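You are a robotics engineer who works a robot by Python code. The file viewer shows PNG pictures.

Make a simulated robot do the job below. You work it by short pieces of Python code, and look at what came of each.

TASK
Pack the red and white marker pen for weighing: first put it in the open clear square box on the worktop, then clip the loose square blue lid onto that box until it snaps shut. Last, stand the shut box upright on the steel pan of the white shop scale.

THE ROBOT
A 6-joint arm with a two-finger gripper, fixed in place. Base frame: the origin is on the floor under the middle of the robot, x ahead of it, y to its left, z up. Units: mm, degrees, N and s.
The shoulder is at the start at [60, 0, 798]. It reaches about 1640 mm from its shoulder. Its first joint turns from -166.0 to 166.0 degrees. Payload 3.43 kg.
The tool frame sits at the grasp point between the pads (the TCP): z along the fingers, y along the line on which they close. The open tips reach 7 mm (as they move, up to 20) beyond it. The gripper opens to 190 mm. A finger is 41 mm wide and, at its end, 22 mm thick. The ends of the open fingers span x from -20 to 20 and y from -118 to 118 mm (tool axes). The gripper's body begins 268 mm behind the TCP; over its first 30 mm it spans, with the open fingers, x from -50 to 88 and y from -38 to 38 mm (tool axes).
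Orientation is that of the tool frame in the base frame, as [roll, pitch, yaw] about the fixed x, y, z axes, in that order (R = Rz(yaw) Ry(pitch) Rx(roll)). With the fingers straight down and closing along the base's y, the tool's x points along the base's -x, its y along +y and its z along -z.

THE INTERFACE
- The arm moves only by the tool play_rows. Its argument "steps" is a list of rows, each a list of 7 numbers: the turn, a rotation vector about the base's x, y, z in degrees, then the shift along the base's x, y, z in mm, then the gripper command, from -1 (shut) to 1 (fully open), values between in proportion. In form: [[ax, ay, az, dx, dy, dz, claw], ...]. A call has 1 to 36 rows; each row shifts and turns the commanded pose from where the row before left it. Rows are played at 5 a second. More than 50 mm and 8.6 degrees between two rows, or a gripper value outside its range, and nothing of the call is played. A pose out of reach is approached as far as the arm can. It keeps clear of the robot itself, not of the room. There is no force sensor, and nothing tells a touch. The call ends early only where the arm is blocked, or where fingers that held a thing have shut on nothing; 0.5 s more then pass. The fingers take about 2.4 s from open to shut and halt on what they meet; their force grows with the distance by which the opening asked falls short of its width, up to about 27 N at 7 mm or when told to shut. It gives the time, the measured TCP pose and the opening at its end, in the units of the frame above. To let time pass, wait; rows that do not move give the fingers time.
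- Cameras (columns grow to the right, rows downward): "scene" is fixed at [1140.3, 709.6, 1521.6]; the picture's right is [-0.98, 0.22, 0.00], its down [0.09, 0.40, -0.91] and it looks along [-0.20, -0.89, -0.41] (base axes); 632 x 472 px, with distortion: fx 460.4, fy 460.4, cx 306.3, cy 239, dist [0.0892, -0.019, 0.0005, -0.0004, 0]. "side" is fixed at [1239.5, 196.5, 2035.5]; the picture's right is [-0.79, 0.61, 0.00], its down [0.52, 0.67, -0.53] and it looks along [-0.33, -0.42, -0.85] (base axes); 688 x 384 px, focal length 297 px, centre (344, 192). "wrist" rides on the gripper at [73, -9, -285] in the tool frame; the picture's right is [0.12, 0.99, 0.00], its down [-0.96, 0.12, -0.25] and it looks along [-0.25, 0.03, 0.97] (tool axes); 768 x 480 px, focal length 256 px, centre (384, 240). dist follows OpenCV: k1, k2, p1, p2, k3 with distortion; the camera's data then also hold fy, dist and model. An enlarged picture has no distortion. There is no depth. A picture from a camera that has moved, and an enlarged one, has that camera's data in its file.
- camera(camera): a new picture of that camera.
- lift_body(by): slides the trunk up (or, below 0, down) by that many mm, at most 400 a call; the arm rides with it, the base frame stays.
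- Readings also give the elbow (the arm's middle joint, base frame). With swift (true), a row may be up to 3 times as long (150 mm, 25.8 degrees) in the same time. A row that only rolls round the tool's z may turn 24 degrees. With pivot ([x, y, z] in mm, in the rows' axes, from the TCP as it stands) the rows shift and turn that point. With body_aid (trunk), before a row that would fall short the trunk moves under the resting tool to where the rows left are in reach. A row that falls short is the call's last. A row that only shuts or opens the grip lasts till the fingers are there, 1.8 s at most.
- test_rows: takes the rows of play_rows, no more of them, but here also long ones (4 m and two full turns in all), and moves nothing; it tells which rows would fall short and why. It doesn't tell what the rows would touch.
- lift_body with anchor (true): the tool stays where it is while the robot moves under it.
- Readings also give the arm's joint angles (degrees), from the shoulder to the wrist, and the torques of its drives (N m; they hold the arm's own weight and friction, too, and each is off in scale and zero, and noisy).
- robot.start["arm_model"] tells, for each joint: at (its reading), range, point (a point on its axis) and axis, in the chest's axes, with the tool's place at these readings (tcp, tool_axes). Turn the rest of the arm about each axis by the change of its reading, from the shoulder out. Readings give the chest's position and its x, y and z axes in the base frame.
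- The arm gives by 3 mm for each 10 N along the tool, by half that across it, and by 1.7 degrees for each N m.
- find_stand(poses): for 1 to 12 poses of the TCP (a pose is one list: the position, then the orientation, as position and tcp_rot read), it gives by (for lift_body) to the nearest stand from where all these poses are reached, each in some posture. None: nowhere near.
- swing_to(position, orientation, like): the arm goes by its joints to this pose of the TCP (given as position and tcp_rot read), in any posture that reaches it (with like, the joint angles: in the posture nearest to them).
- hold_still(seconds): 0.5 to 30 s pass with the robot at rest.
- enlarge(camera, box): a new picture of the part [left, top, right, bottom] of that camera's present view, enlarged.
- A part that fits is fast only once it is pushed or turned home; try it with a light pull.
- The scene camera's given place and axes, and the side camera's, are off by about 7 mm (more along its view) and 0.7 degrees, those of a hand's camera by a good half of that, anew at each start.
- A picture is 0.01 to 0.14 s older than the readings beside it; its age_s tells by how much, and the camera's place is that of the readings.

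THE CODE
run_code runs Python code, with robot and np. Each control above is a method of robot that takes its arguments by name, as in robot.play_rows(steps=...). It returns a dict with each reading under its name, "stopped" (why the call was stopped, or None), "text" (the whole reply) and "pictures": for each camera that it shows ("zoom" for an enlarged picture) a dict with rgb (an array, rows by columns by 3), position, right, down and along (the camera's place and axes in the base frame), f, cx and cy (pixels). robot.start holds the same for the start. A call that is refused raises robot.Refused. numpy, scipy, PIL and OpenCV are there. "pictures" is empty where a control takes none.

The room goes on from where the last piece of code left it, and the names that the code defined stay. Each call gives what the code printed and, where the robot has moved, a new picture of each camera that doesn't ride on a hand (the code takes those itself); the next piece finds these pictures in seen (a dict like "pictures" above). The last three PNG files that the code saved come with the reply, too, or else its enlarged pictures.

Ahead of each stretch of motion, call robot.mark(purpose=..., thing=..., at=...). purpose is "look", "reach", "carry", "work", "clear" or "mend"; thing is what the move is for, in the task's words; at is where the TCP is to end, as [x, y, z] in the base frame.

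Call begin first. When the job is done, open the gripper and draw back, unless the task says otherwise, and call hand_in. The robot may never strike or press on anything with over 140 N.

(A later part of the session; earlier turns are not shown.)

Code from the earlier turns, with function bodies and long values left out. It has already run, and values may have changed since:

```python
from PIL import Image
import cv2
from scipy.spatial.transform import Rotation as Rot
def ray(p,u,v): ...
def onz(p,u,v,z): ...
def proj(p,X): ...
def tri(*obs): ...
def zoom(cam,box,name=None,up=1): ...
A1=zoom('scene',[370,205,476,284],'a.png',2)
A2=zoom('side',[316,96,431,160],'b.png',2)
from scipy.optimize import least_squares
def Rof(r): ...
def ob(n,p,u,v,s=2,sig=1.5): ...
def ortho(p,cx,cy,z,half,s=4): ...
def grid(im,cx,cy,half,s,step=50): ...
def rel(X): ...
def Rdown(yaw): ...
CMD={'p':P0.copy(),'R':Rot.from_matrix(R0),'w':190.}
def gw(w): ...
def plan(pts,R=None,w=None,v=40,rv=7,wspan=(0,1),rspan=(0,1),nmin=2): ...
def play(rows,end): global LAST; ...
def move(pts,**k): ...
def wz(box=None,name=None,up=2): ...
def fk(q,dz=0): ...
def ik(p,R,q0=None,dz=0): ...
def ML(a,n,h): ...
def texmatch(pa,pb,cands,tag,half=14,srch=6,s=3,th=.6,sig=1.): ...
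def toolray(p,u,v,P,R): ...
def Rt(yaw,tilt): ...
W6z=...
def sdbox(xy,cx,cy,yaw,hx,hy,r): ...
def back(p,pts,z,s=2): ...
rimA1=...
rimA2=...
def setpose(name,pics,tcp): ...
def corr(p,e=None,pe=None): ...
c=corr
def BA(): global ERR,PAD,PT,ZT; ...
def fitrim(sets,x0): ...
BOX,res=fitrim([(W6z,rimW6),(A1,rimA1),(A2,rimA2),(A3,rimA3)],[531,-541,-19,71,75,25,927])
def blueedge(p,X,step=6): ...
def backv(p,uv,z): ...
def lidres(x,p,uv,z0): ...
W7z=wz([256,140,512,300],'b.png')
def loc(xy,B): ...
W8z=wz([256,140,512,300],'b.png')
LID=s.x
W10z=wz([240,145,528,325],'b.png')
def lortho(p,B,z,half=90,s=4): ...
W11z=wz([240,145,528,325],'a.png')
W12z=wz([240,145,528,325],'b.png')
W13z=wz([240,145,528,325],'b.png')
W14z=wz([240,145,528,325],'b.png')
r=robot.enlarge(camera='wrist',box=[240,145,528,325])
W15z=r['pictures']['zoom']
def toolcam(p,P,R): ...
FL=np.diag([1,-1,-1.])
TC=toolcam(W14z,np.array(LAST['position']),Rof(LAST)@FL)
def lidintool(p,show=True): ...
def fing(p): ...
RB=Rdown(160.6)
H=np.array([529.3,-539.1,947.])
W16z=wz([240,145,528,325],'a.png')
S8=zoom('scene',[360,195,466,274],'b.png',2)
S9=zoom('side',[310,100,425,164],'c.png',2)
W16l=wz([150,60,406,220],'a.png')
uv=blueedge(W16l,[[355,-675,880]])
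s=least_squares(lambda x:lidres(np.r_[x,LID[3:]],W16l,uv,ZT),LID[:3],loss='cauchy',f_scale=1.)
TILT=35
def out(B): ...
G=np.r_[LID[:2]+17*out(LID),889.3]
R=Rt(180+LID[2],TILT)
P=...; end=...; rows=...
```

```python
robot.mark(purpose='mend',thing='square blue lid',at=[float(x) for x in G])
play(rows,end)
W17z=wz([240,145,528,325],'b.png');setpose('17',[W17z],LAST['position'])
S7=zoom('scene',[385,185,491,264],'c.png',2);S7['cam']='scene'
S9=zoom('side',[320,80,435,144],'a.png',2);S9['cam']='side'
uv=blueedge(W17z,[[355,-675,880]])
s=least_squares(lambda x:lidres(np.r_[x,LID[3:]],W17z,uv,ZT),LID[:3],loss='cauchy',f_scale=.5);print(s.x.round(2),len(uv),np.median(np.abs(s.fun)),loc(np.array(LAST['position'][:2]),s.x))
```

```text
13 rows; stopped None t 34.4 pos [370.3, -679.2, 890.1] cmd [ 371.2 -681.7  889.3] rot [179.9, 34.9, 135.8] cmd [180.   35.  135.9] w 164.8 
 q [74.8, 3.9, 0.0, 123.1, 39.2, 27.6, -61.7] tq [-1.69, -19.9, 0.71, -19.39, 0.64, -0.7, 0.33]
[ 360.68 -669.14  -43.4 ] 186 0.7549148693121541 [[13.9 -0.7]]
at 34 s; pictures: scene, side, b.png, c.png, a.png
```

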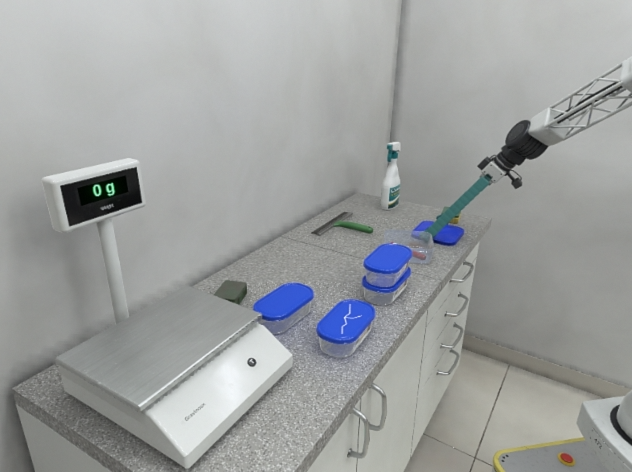

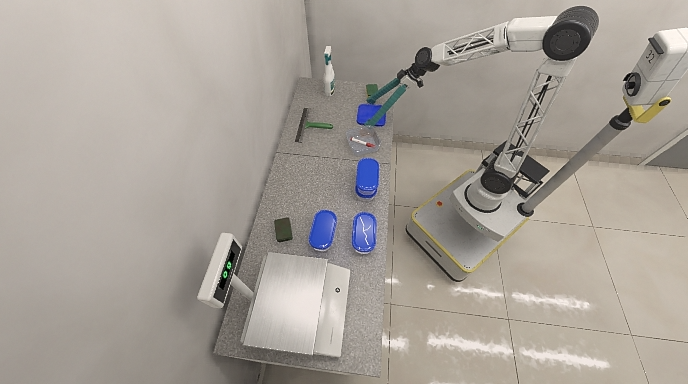

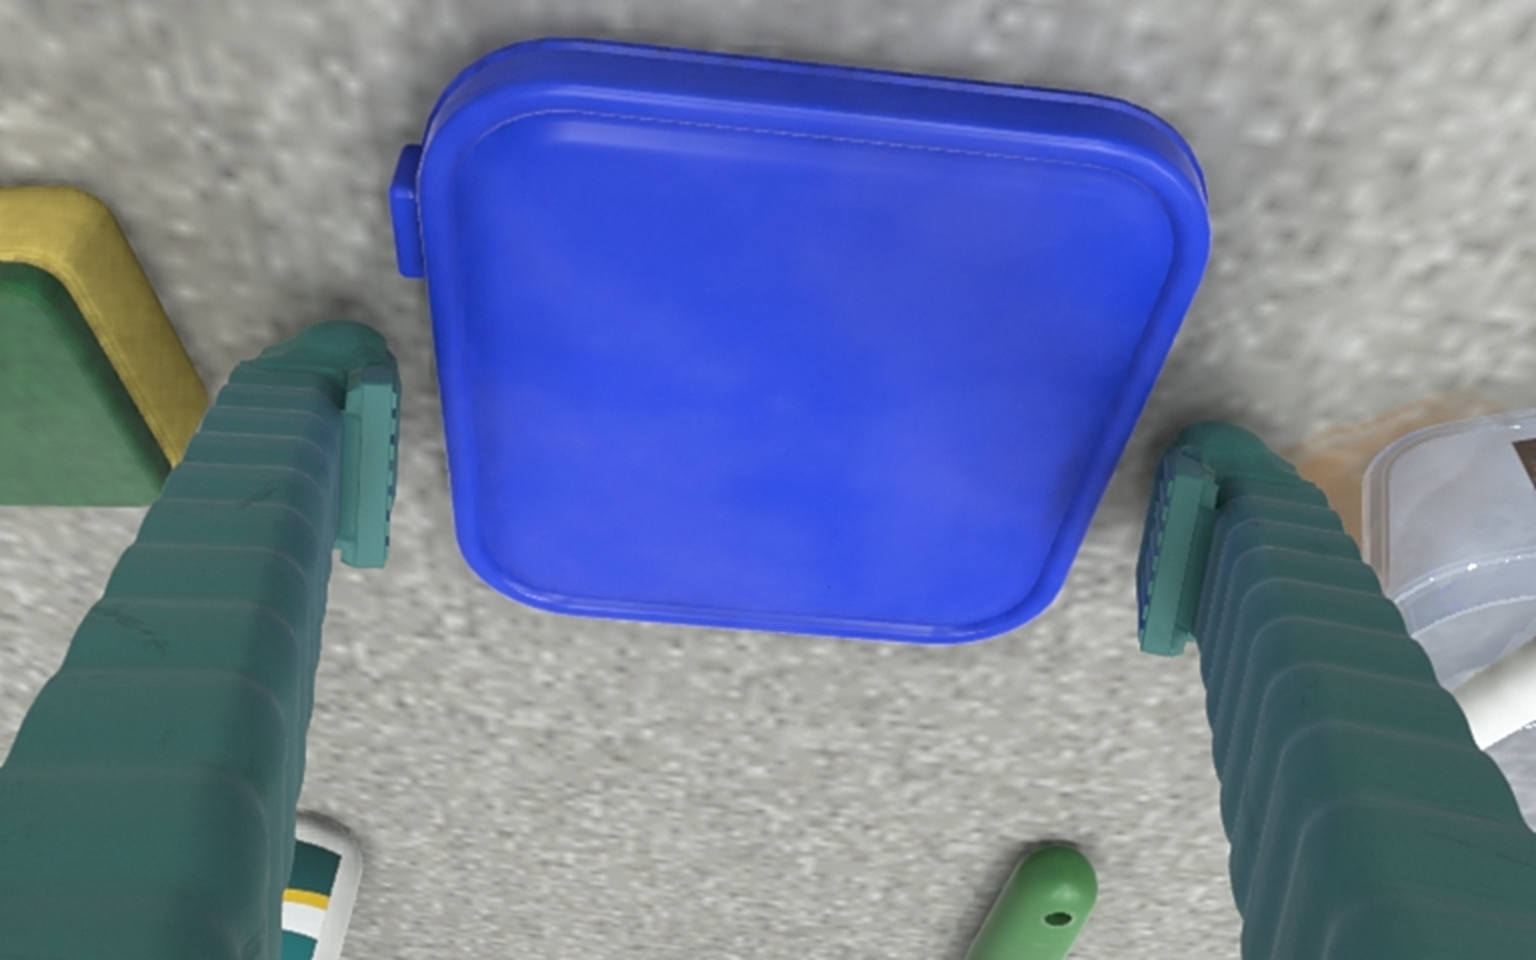

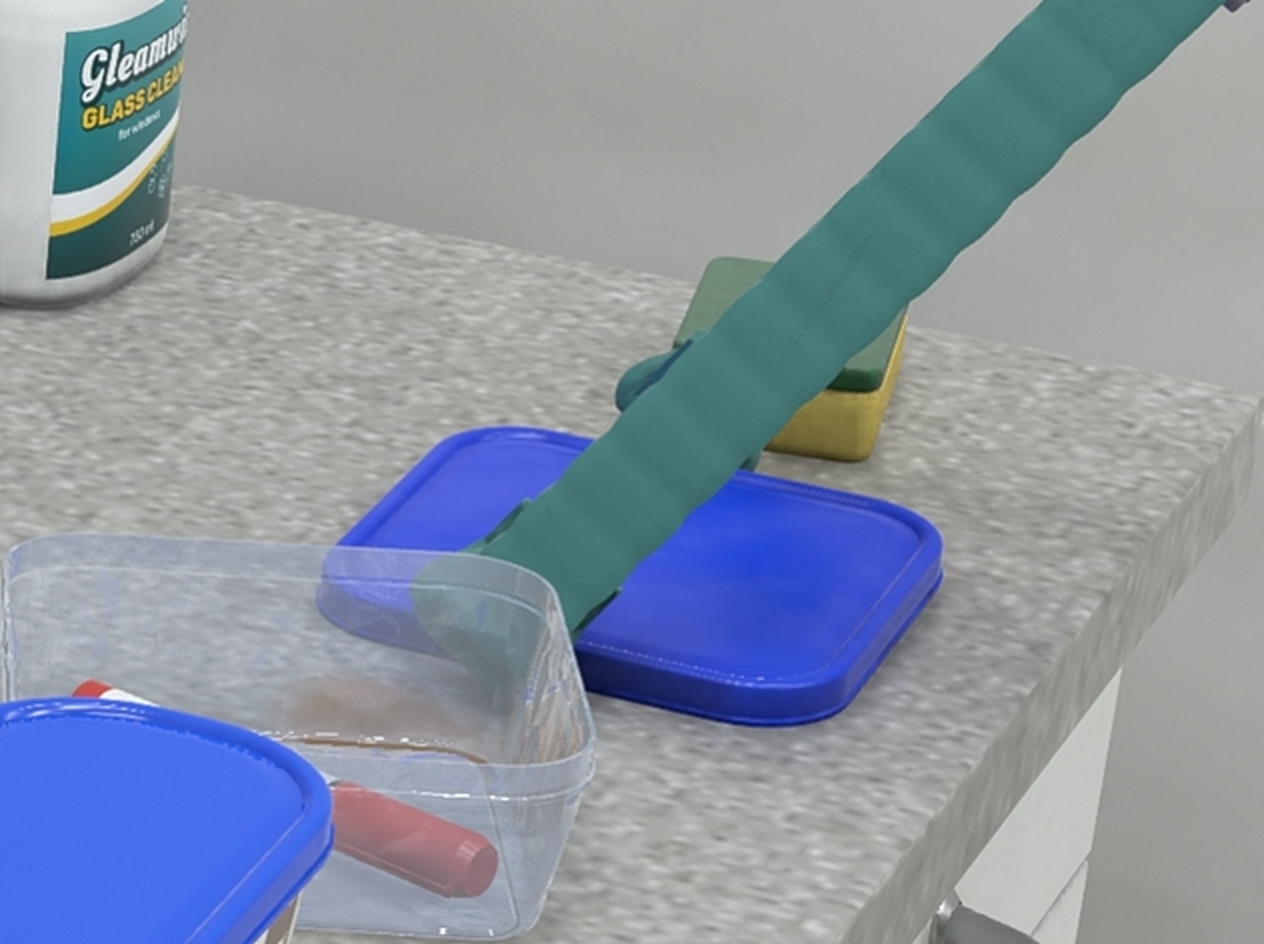

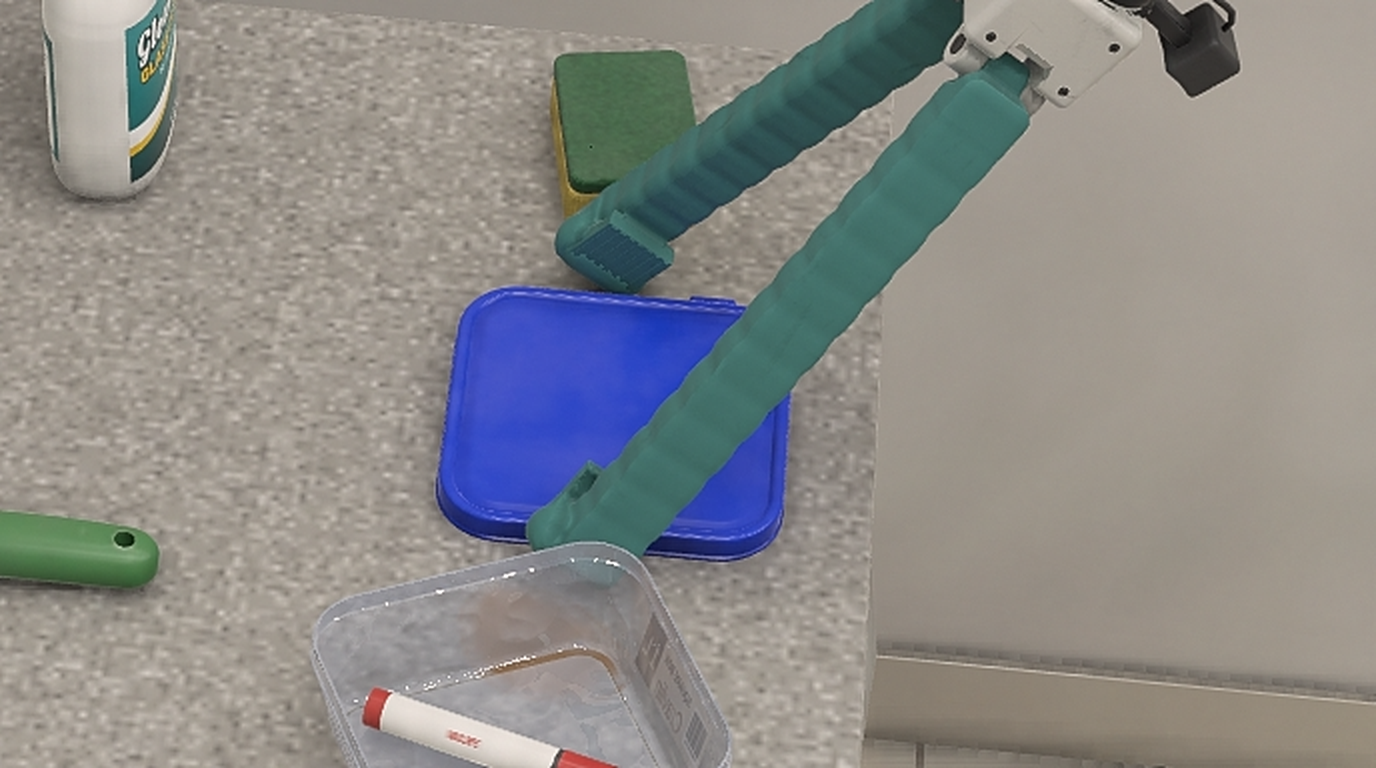

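```python
FREE=[([92.3,4.1,0,73.5,0,102.4,-92.4],[-1.2,-20.58,.44,-19.86,.12,-.1,.32]),
([63.1,46.1,0,36.4,.1,97.5,-16.6],[-1.88,-60.57,.41,-20.16,.06,-.06,.34]),
([64.1,45.3,0,45.1,.1,89.5,-17.7],[-1.42,-60.49,0,-20.44,.09,.09,.36]),
([47.8,8.6,0,97.2,-2.1,66.5,16.8],[-.8,-25.76,0,-20.94,.11,-.48,.32]),
([47.8,8.3,0,100.5,-2.2,63.5,16.1],[-1.55,-25.4,0,-21.24,.02,-.4,.38]),
([66.7,15.5,0,91.8,.1,72.9,-21.7],[-1.02,-32.94,0,-20.2,.1,-.07,.35]),
([66.6,16.7,0,96.9,0,66.4,-21.7],[-.69,-34.26,0,-19.9,.18,-.11,.35]),
([49,13.5,0,93.1,.1,73.7,-29],[-1.13,-31.22,0,-20,.09,-.17,.38]),
([66.4,16.8,0,97.3,.3,66.1,-22.3],[-1.2,-34.37,0,-20.48,.12,-.05,.41]),
([48.8,13.6,0,94.4,-.2,72.1,-29.4],[-2.04,-31.47,0,-20.42,-.08,-.18,.39])]
def jac(q,fn):
    q=np.array(q,float);return np.stack([(fn(q+np.eye(7)[i]*.01)-fn(q-np.eye(7)[i]*.01))/np.radians(.02)/1000 for i in range(7)],-1)
def feats(q): return jac(q,lambda q:(lambda a:np.array([a[2][3][2],a[2][5][2]-a[2][3][2],a[0][2]-a[2][5][2]]))(fk(q)))
JJ=[0,1,3,4,5];SG=np.array([.4,.4,.3,.08,.08])
def fitg():
    global GC
    A=np.vstack([np.hstack([feats(q).T[JJ],np.eye(5)])/SG[:,None] for q,t in FREE]);b=np.concatenate([np.array(t)[JJ]/SG for q,t in FREE])
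    GC=np.linalg.lstsq(A,b,rcond=None)[0];print(GC.round(2),np.std(A@GC-b))
fitg()
def force(r=None,q=None,t=None):
    if q is None: r=r or LAST;q=r['joint angles'];t=r['joint torques']
    d=np.array(t)[JJ]-feats(q).T[JJ]@GC[:3]-GC[3:];J=jac(q,lambda q:fk(q)[0]).T[JJ]
    return (-np.linalg.lstsq(J/SG[:,None],d/SG,rcond=None)[0]).round(1),d.round(2)
print('now',force())
print('marker grasp',force(q=[63.4,46.7,0,42.6,3.2,83.7,-25],t=[-4.29,-57.46,.59,-20.01,1.07,.11,.39]))
print('in box',force(q=[47.8,10.3,0,105.1,-2.3,56.8,16.4],t=[-.8,-28.6,.21,-19,.12,-.93,.34]))
print('grip1',force(q=[66.9,17,0,96.6,.5,66.7,-22.2],t=[-1.6,-32.3,.36,-18.07,.27,.07,.34]))
print('grip2',force(q=[66.3,16.7,0,97.2,.4,66.2,-22.2],t=[-2.11,-27.81,.31,-15.03,-.04,-.89,.37]))
```

```text
[ 9.011e+01  1.180e+01  6.420e+00 -1.290e+00 -5.980e+00 -1.440e+01
  1.000e-01 -8.000e-02] 0.8922555225149463
now (array([-0.4,  0.3,  2. ]), array([-0.4 ,  1.16,  1.49, -0.08,  0.1 ]))
marker grasp (array([-1.7, -1.6,  3. ]), array([-3.  ,  4.23,  0.75,  0.83,  0.52]))
in box (array([-0.7,  0.6,  0.9]), array([ 0.49, -0.94,  1.46,  0.1 , -0.48]))
grip1 (array([-0.2, -0.5,  3.3]), array([-0.31,  2.17,  2.08,  0.15,  0.14]))
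grip2 (array([-0.5,  1.6, 10.2]), array([-0.82,  6.34,  5.12, -0.15, -0.81]))
at 34 s; pictures: none, as the robot has not moved
```

```python
d=np.r_[2*out(LID),.6]
play([[0,0,0,*map(float,d),gw(155)],[0,0,0,0,0,0,gw(146)]],dict(p=CMD['p']+d,w=146));print(force())
W18z=wz([240,145,528,325],'b.png');PG=np.array(LAST['position']);RG=Rof(LAST)
S9=zoom('side',[320,80,435,144],'a.png',2);S9['cam']='side'
FL2=Rot.from_euler('y',TILT,degrees=True).as_matrix()@FL
TC=toolcam(W18z,PG,RG@FL2);print((RG@FL2).round(3))
def lidintool(p):
    q=dict(TC);q['rgb']=p['rgb'];uv=blueedge(q,[[15,0,-8]],step=3)
    if len(uv)==0: return None
    def f(x):
        Q=cv2.Rodrigues(np.radians(x[3:]))[0];return lidres(np.r_[0,0,0,LID[3:]],toolcam(q,x[:3],Q),uv,0)
    s=least_squares(f,[15,0,-21,0,0,0],loss='soft_l1',f_scale=.4)
    return s.x.round(2),len(uv),np.median(np.abs(s.fun)).round(2)
print(lidintool(W17z),lidintool(W18z))
```

```text
2 rows; stopped None t 36.2 pos [371.7, -681.6, 889.3] cmd [ 372.6 -683.1  889.9] rot [179.9, 34.9, 135.7] cmd [180.   35.  135.9] w 151.3 
 q [74.7, 4.0, 0.0, 122.9, 39.1, 27.6, -61.5] tq [-0.73, -19.63, 0.07, -18.73, 0.65, -0.78, 0.26]
(array([0.1, 0.5, 2.6]), array([ 0.56,  1.55,  2.15, -0.07,  0.03]))
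[[-0.716 -0.698  0.   ]
 [ 0.698 -0.716 -0.002]
 [ 0.002 -0.001  1.   ]]
(array([ 13.73,   1.51, -21.84,   2.3 ,  -1.26,  -0.35]), 371, np.float64(0.18)) (array([ 16.12,   1.54, -21.88,   2.34,  -1.24,  -0.37]), 381, np.float64(0.17))
at 36 s; pictures: scene, side, b.png, a.png
```

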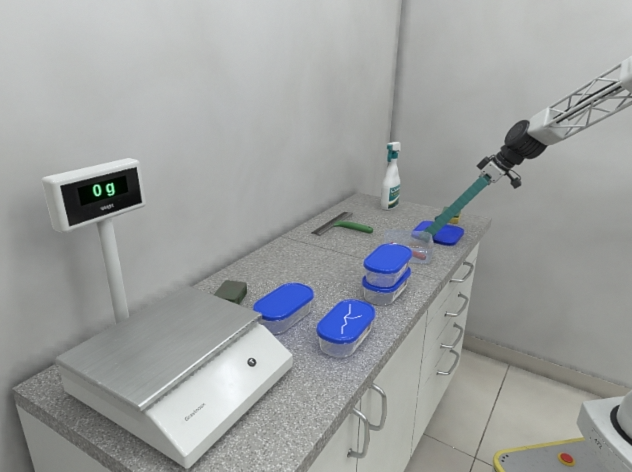

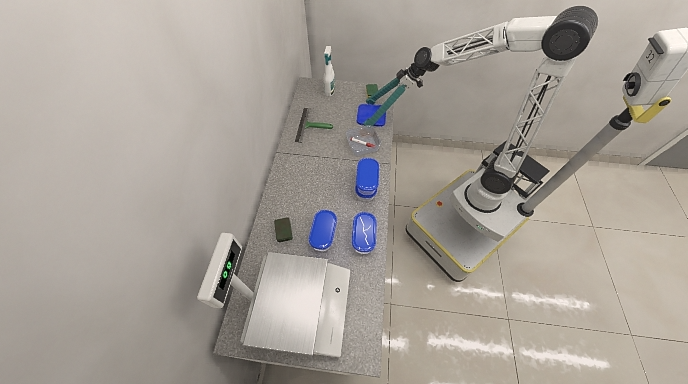

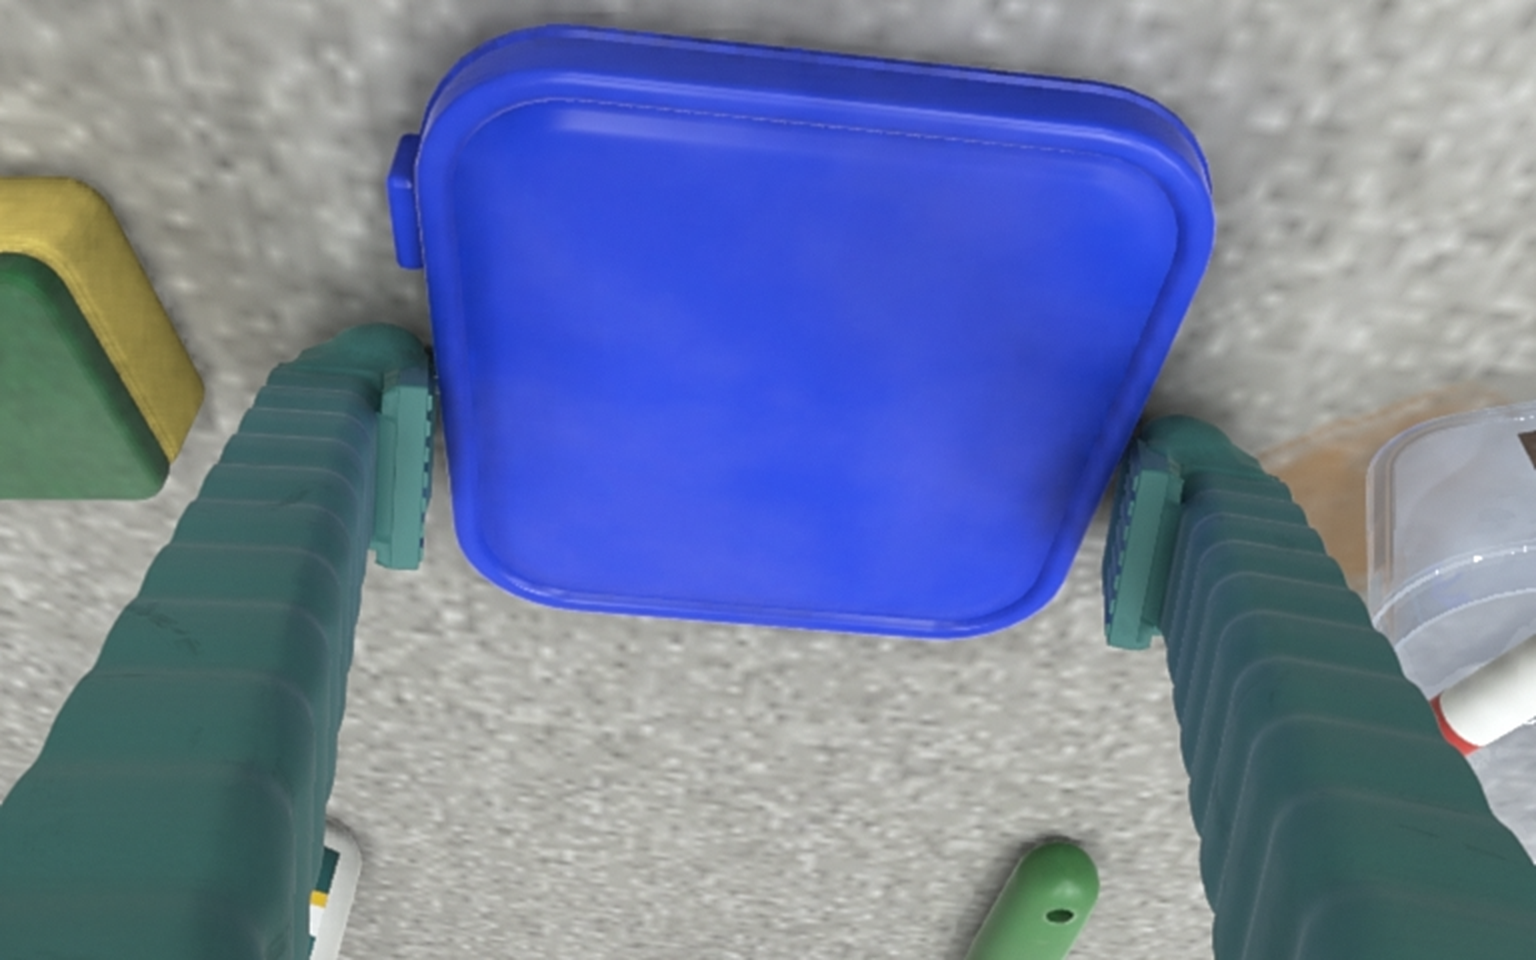

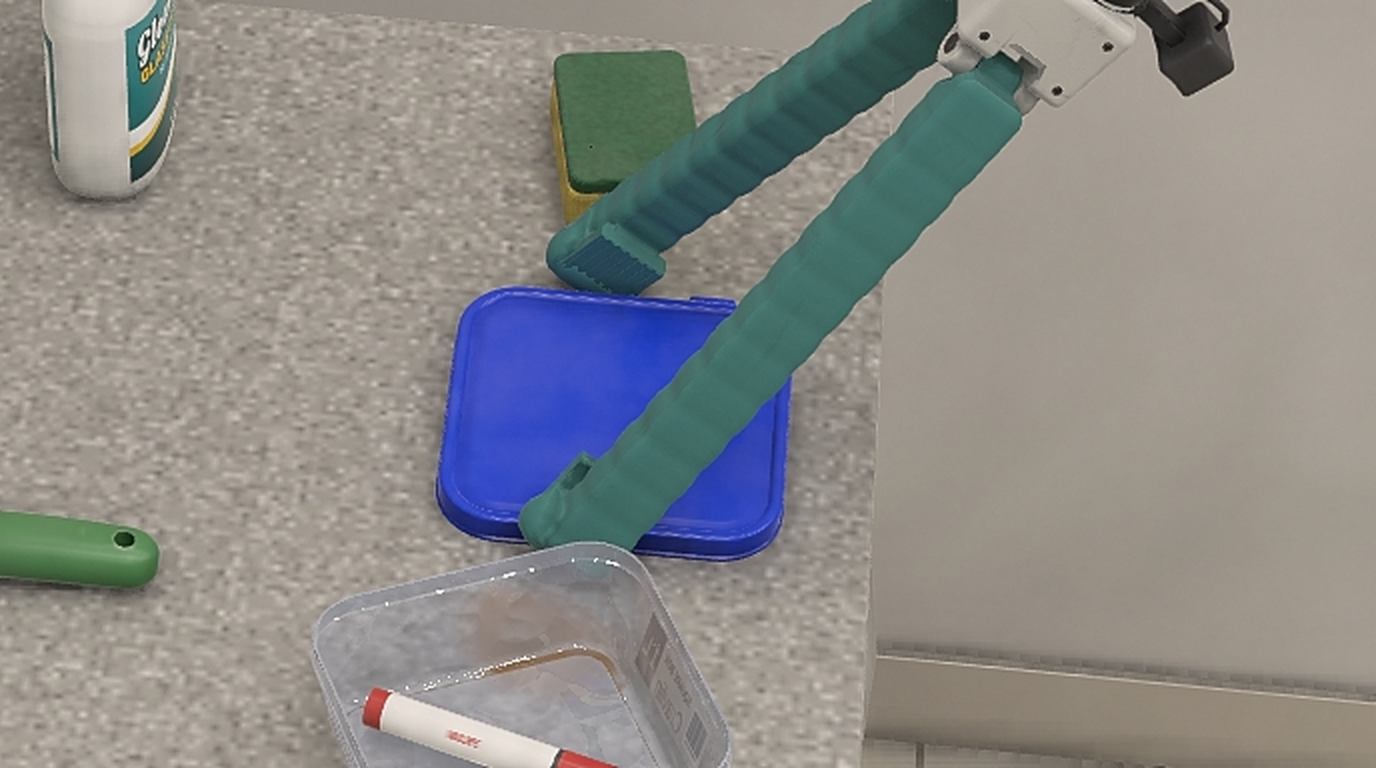

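```python
HB=np.r_[BOX[:2]+16*out(BOX),934.]
robot.mark(purpose='carry',thing='square blue lid',at=[float(x) for x in HB])
g=gw(146)
play([[0,0,0,0,0,z,g] for z in (5,9)],dict(p=CMD['p']+[0,0,14]));print(force())
W19z=wz([240,145,528,325],'b.png');print(lidintool(W19z))
S7=zoom('scene',[385,185,491,264],'c.png',2);S7['cam']='scene'
```

```text
2 rows; stopped None t 37.0 pos [371.7, -681.6, 904.1] cmd [ 372.6 -683.1  903.9] rot [179.8, 34.8, 135.6] cmd [180.   35.  135.9] w 151.3 
 q [74.6, 3.4, 0.0, 121.9, 37.0, 28.9, -59.1] tq [-0.76, -20.15, 0.57, -19.49, 0.61, -0.95, 0.38]
(array([0.6, 0.2, 1.2]), array([ 0.53,  0.45,  1.48, -0.12, -0.09]))
(array([ 16.17,   1.57, -21.95,   2.34,  -1.16,  -0.3 ]), 377, np.float64(0.15))
at 37 s; pictures: scene, side, b.png, c.png
```

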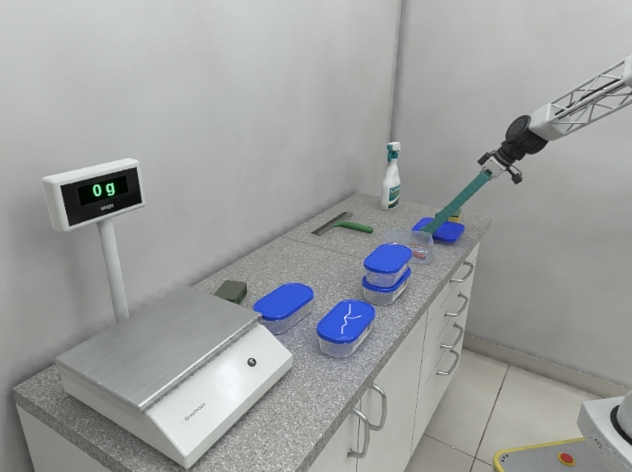

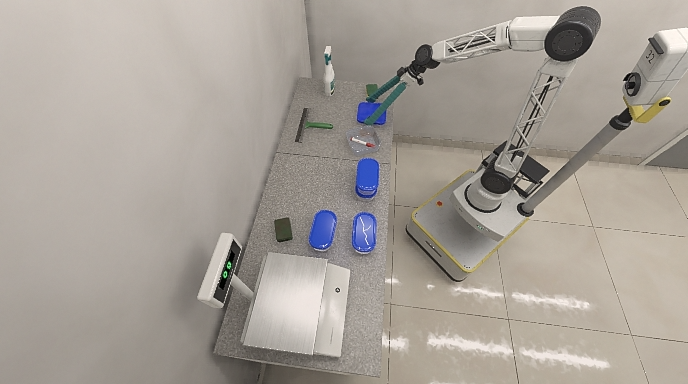

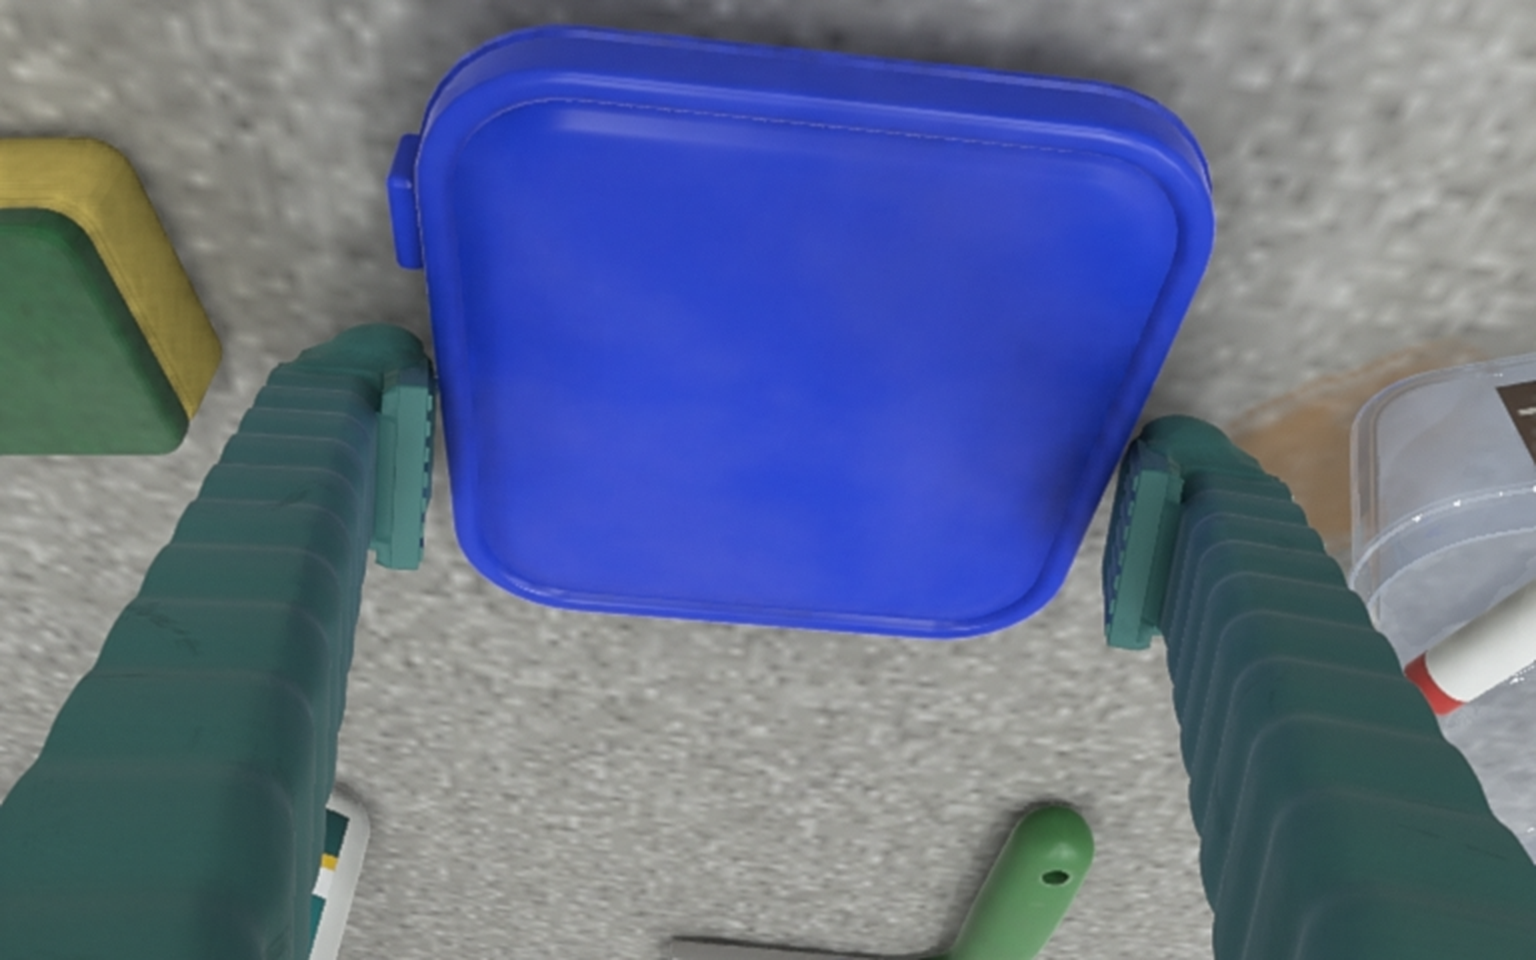

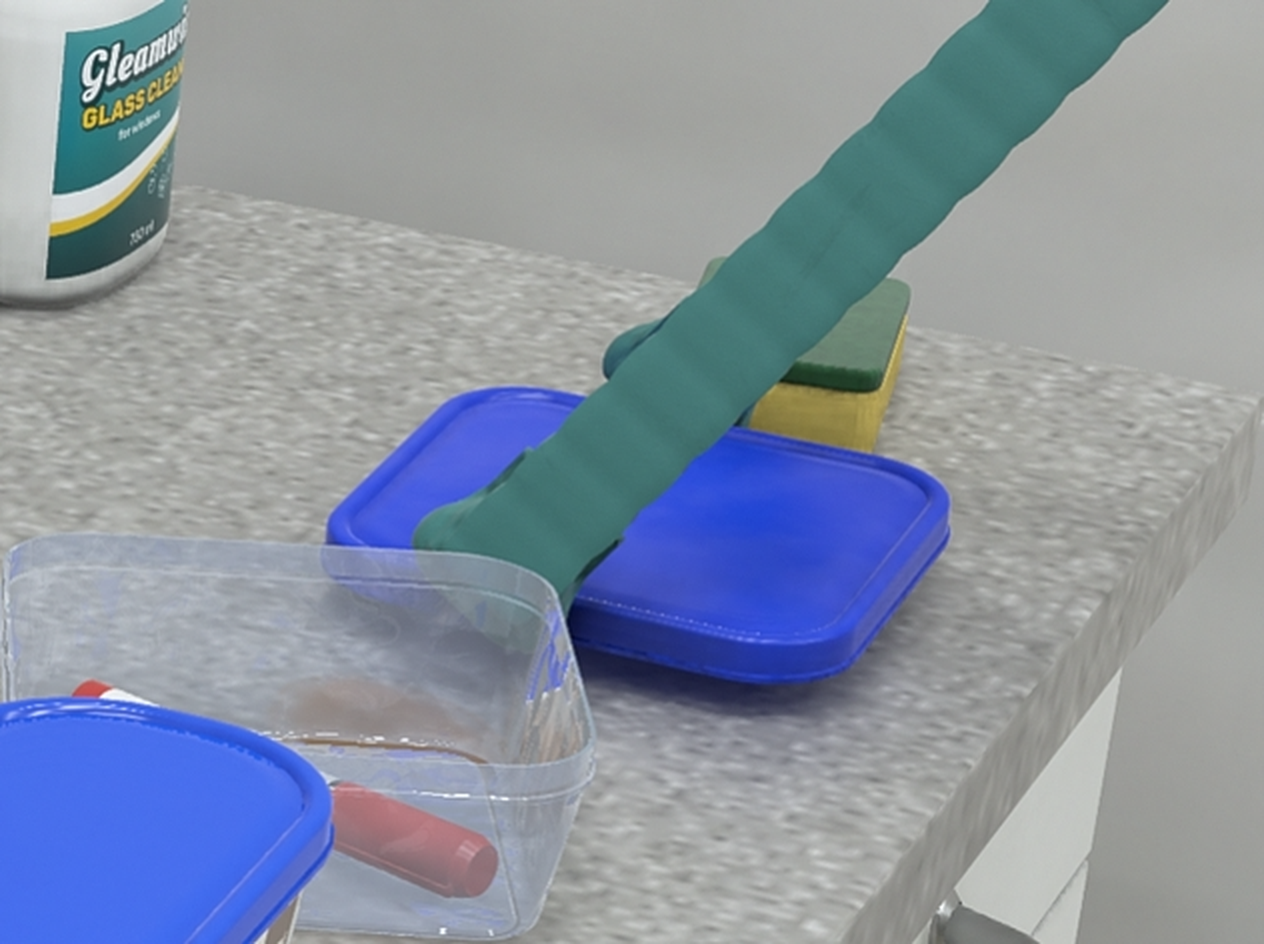

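```python
FREE.append((LAST['joint angles'],LAST['joint torques']))
RB=Rt(160.1,TILT);H=np.r_[BOX[:2]+17.6*out(BOX)+[0,-.8],959.]
rows,P,end=plan([CMD['p']+[0,0,78],H+[-8,-6,26],H],R=RB,rspan=(.15,.85),v=32)
for p_ in P[1:]: print(loc(p_[:2],LID),p_[2].round())
t=robot.test_rows(steps=rows)['text'];print(t)
if 'every row' in t:
    play(rows,end);print(force())
    W20z=wz([224,110,544,310],'a.png');W20=wz([240,145,528,325]);setpose('20',[W20z,W20],LAST['position'])
    S8=zoom('scene',[360,195,466,274],'b.png',2);S8['cam']='scene'
    S9=zoom('side',[310,100,425,164],'c.png',2);S9['cam']='side'
    print(lidintool(W20))
```

```text
[[19.   0.2]] 911.0
[[19.5  4. ]] 932.0
[[21.5 18.9]] 956.0
[[25. 45.]] 973.0
[[29.  75.2]] 981.0
[[ 33.2 106.4]] 983.0
[[ 37.4 137.6]] 983.0
[[ 41.5 168.8]] 981.0
[[ 45.4 197.2]] 975.0
[[ 47.9 214.9]] 965.0
[[ 48.5 219. ]] 959.0
every row is in reach
11 rows; stopped None t 39.6 pos [547.8, -543.3, 959.1] cmd [ 546.2 -546.5  959. ] rot [179.7, 34.8, 159.9] cmd [180.   35.  160.1] w 151.3 
 q [60.4, 1.1, 0.0, 117.6, 36.3, 39.3, -64.5] tq [-0.38, -16.9, 0.51, -20.39, 0.85, -0.74, 0.36]
(array([-0.1,  0.5,  1.5]), array([ 0.91,  1.31,  0.74, -0.12, -0.01]))
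(array([ 16.1 ,   1.57, -22.02,   2.32,  -1.1 ,  -0.26]), 386, np.float64(0.15))
at 40 s; pictures: scene, side, a.png, b.png, c.png
```

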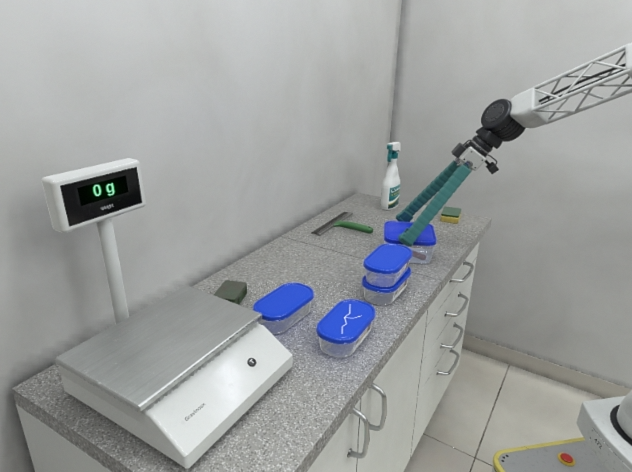

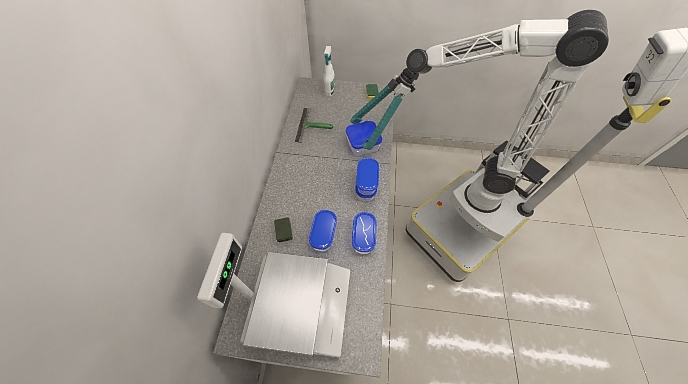

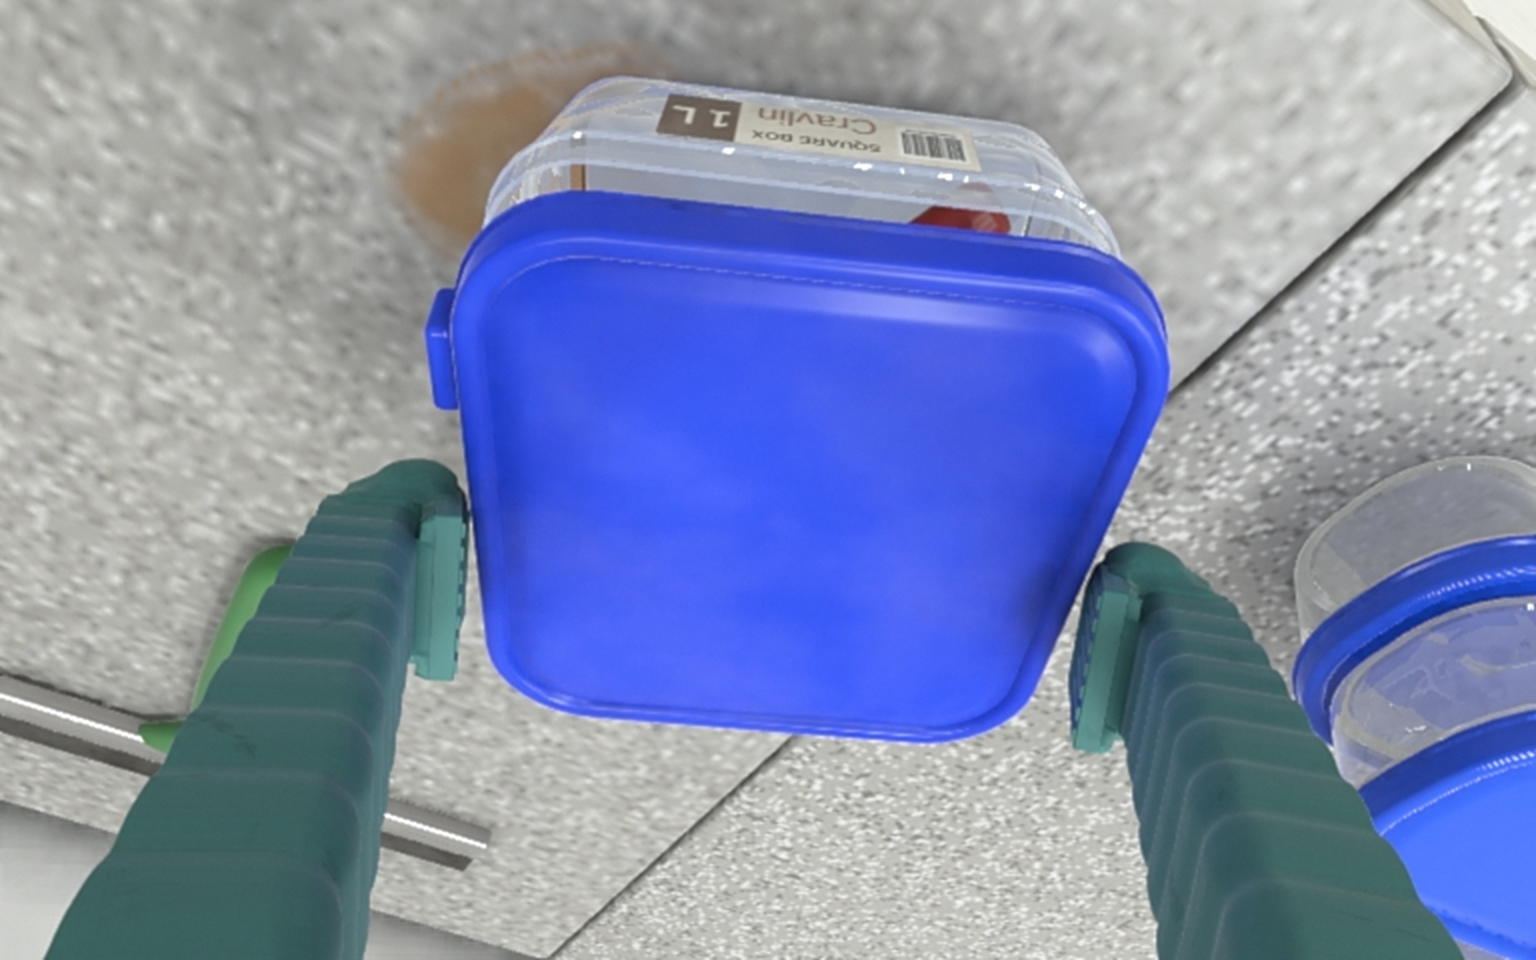

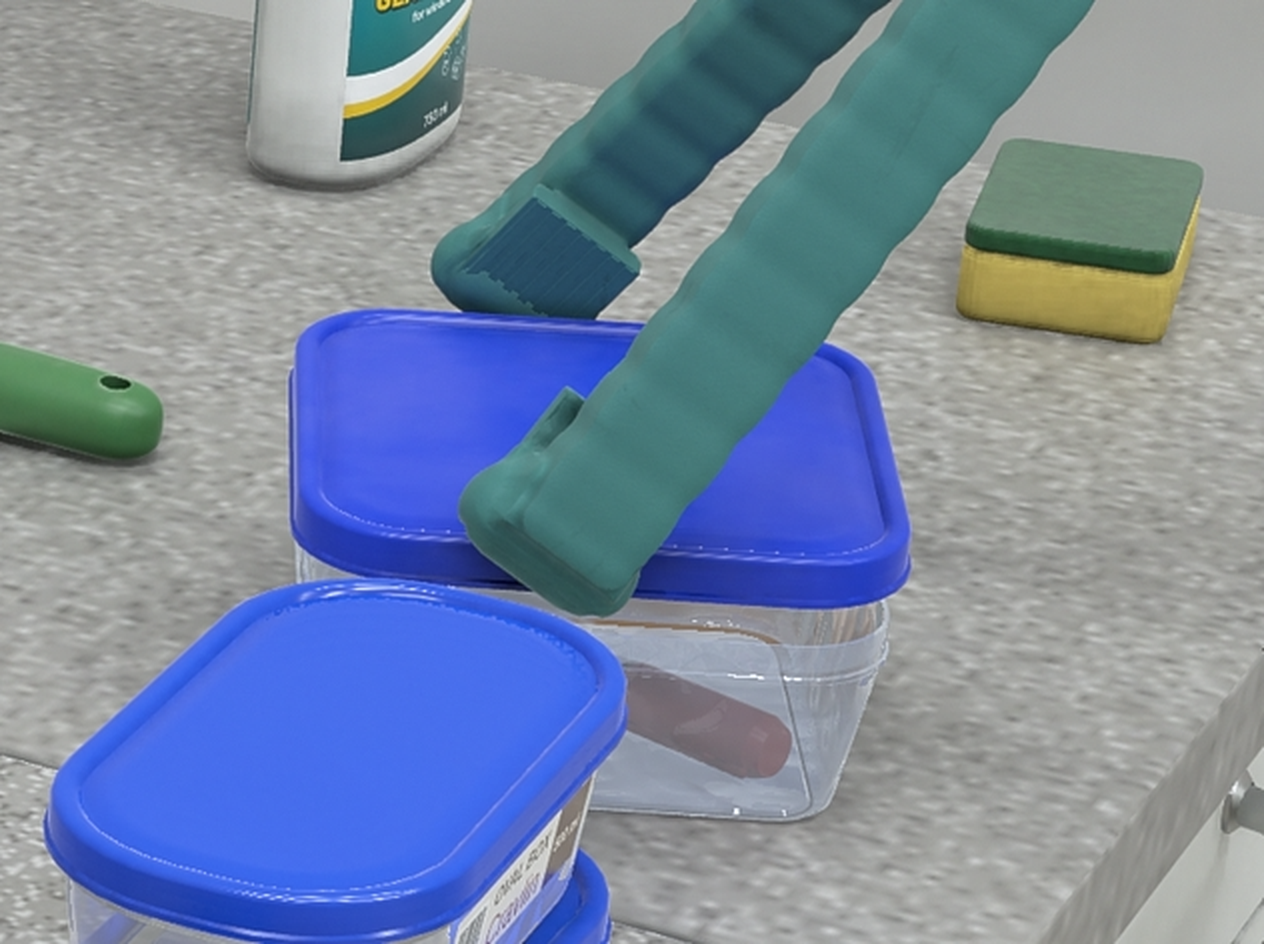

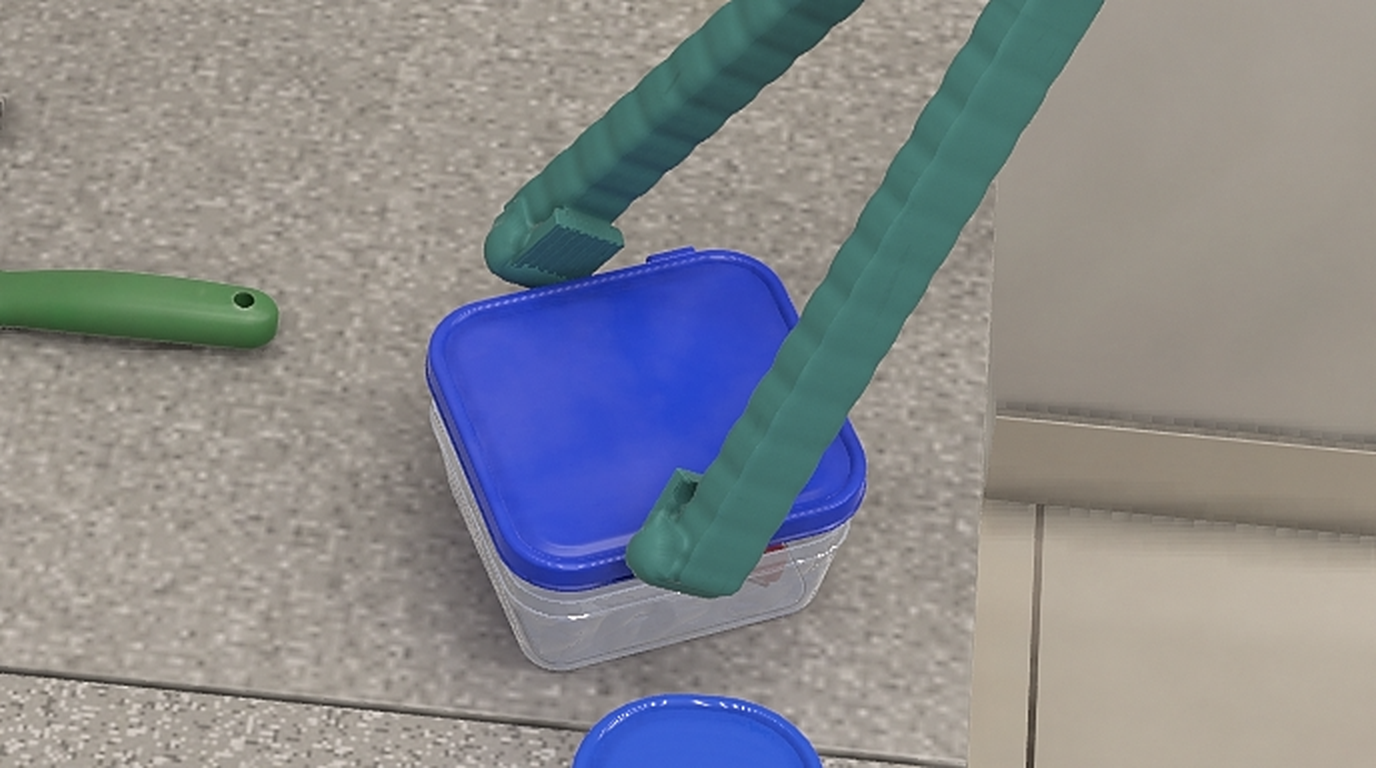

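```python
FREE.append((LAST['joint angles'],LAST['joint torques']));fitg()
P20=np.array(LAST['position']);R20=Rof(LAST)
setpose('18',[W18z],PG)
print(texmatch(W16l,W18z,[(410,-555),(385,-545),(450,-745),(480,-700),(420,-780),(310,-585),(345,-545)],'tp',half=12,srch=4))
print(texmatch(W8z,W18z,[(280,-615),(240,-660),(225,-710),(410,-785),(450,-745)],'tq',half=12,srch=4))
print(texmatch(W16z,W20z,[(400,-550),(425,-505),(445,-470),(480,-425),(560,-380),(570,-455),(650,-580),(680,-500),(440,-670),(620,-660)],'tr',half=12,srch=4))
print(texmatch(W16l,W20z,[(400,-550),(370,-550),(425,-505)],'ts',half=12,srch=4))
print(texmatch(W7z,W20z,[(400,-550),(425,-505),(480,-425),(560,-380)],'tt',half=12,srch=4))
ob('hole',W18z,1060,916,2,2)
import time;t0=time.time();BA();print(time.time()-t0)
```

```text
[89.92 29.74  5.93 -1.17  2.94 -5.39  0.09 -0.11] 1.0081616792266566
[(410, -555, 0.97, -0.5, -0.6), (385, -545, 0.97, -0.4, -0.6)]
[]
[(560, -380, 0.97, -0.6, 0.2)]
[]
[]
pose 0 [ 0.13  0.08  0.06 -0.66  0.13 -0.03]
pose 1 [ 0.02 -0.02 -0.   -0.12  0.24 -0.06]
pose 2 [ 0.03 -0.01 -0.05  0.53  0.34  0.19]
pose 6 [-0.05  0.06  0.03  0.16 -0.54  0.34]
pose 7 [-0.04 -0.02  0.01  0.14  0.06  0.1 ]
pose 8 [ 0.05  0.    0.01 -0.33 -0.01 -0.1 ]
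pose 11 [ 0.01 -0.    0.02  0.02  0.12 -0.  ]
pose 16 [-0.01 -0.01 -0.01 -0.13 -0.01 -0.01]
pose 17 [ 0.  0. -0. -0. -0.  0.]
pose 20 [-0.   -0.01 -0.02  0.21 -0.19  0.1 ]
pose 18 [0.03 0.   0.   0.38 0.43 0.16]
cost 28.634527771089637 n 452
scene [ 0.58 -0.25 -0.63  1.01  2.88 -0.75] [0.11 0.1  0.1  2.62 2.88 2.8 ]
side [-0.14  0.35 -0.23  1.41  0.97 -1.15] [0.11 0.11 0.09 2.86 3.09 2.75]
wrist [-0.48 -0.03  0.19 -1.99  2.   -5.12] [0.1  0.1  0.08 0.73 0.72 0.81]
pad [ 18.9  88.1 -33.9] ZT 869.7 0.6 pan [1241.5  -96.4  972.1]
6.569424629211426
at 40 s; pictures: none, as the robot has not moved
```

```python
uv=blueedge(W16l,[[355,-675,880]])
L16=least_squares(lambda x:lidres(np.r_[x,LID[3:]],W16l,uv,ZT),LID[:3],loss='cauchy',f_scale=1.).x
def camT(p): q=c(p);return q['position'],np.stack([q['right'],q['down'],q['along']],1)
o1,M1=camT(W18z);o2,M2=camT(W20z);Q=M2@M1.T
Lc=o2+Q@(np.r_[L16[:2],ZT]-o1);ex_=Q@np.r_[out(L16),0]
LN=np.r_[Lc[:2],np.degrees(np.arctan2(ex_[1],ex_[0])),LID[3:]]
print('lid now',Lc.round(2),LN[2].round(2),'normal',(Q@[0,0,1]).round(4),'in box frame',loc(Lc[:2],BOX))
for p in (S8,S9,W20z):
    uv=blueedge(p,[[500,-560,953],[570,-560,953],[490,-470,953]],step=3)
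    s=least_squares(lambda x:lidres(np.r_[x,LID[3:]],p,uv,Lc[2]),LN[:3],loss='soft_l1',f_scale=.5);print(p['cam'],loc(s.x[:2],BOX),s.x[2].round(2),len(uv))
for p,pts in ((A1,rimA1),(A2,rimA2)):
    s=least_squares(lambda x:sdbox(back(p,pts,BOX[6]),*x,BOX[3]+.5,BOX[4]+.5,BOX[5]),BOX[:3],loss='soft_l1',f_scale=.5);print('box',p['cam'],loc(s.x[:2],BOX),s.x[2].round(2))
Image.fromarray(np.hstack([lortho(W20z,BOX,BOX[6]+.5,90,4),lortho(W16z,BOX,BOX[6]+.5,90,4)])).save('a.png')
Image.fromarray(np.hstack([lortho(W20z,np.r_[BOX[:3],LID[3:]],Lc[2],90,4),lortho(W18z,np.r_[L16,LID[3:]],ZT,90,4)])).save('b.png')
```

```text
lid now [ 531.1  -537.78  938.65] -19.82 normal [ 0.     -0.0021  1.0001] in box frame [[0.7 2.3]]
scene [[12.  70.7]] -26.43 317
side [[0.5 2.4]] -20.42 135
wrist [[0.7 1.5]] -19.24 348
box scene [[ 0.4 -1. ]] -19.53
box side [[ 1.1 -0.5]] -19.42
at 40 s; pictures: a.png, b.png
```

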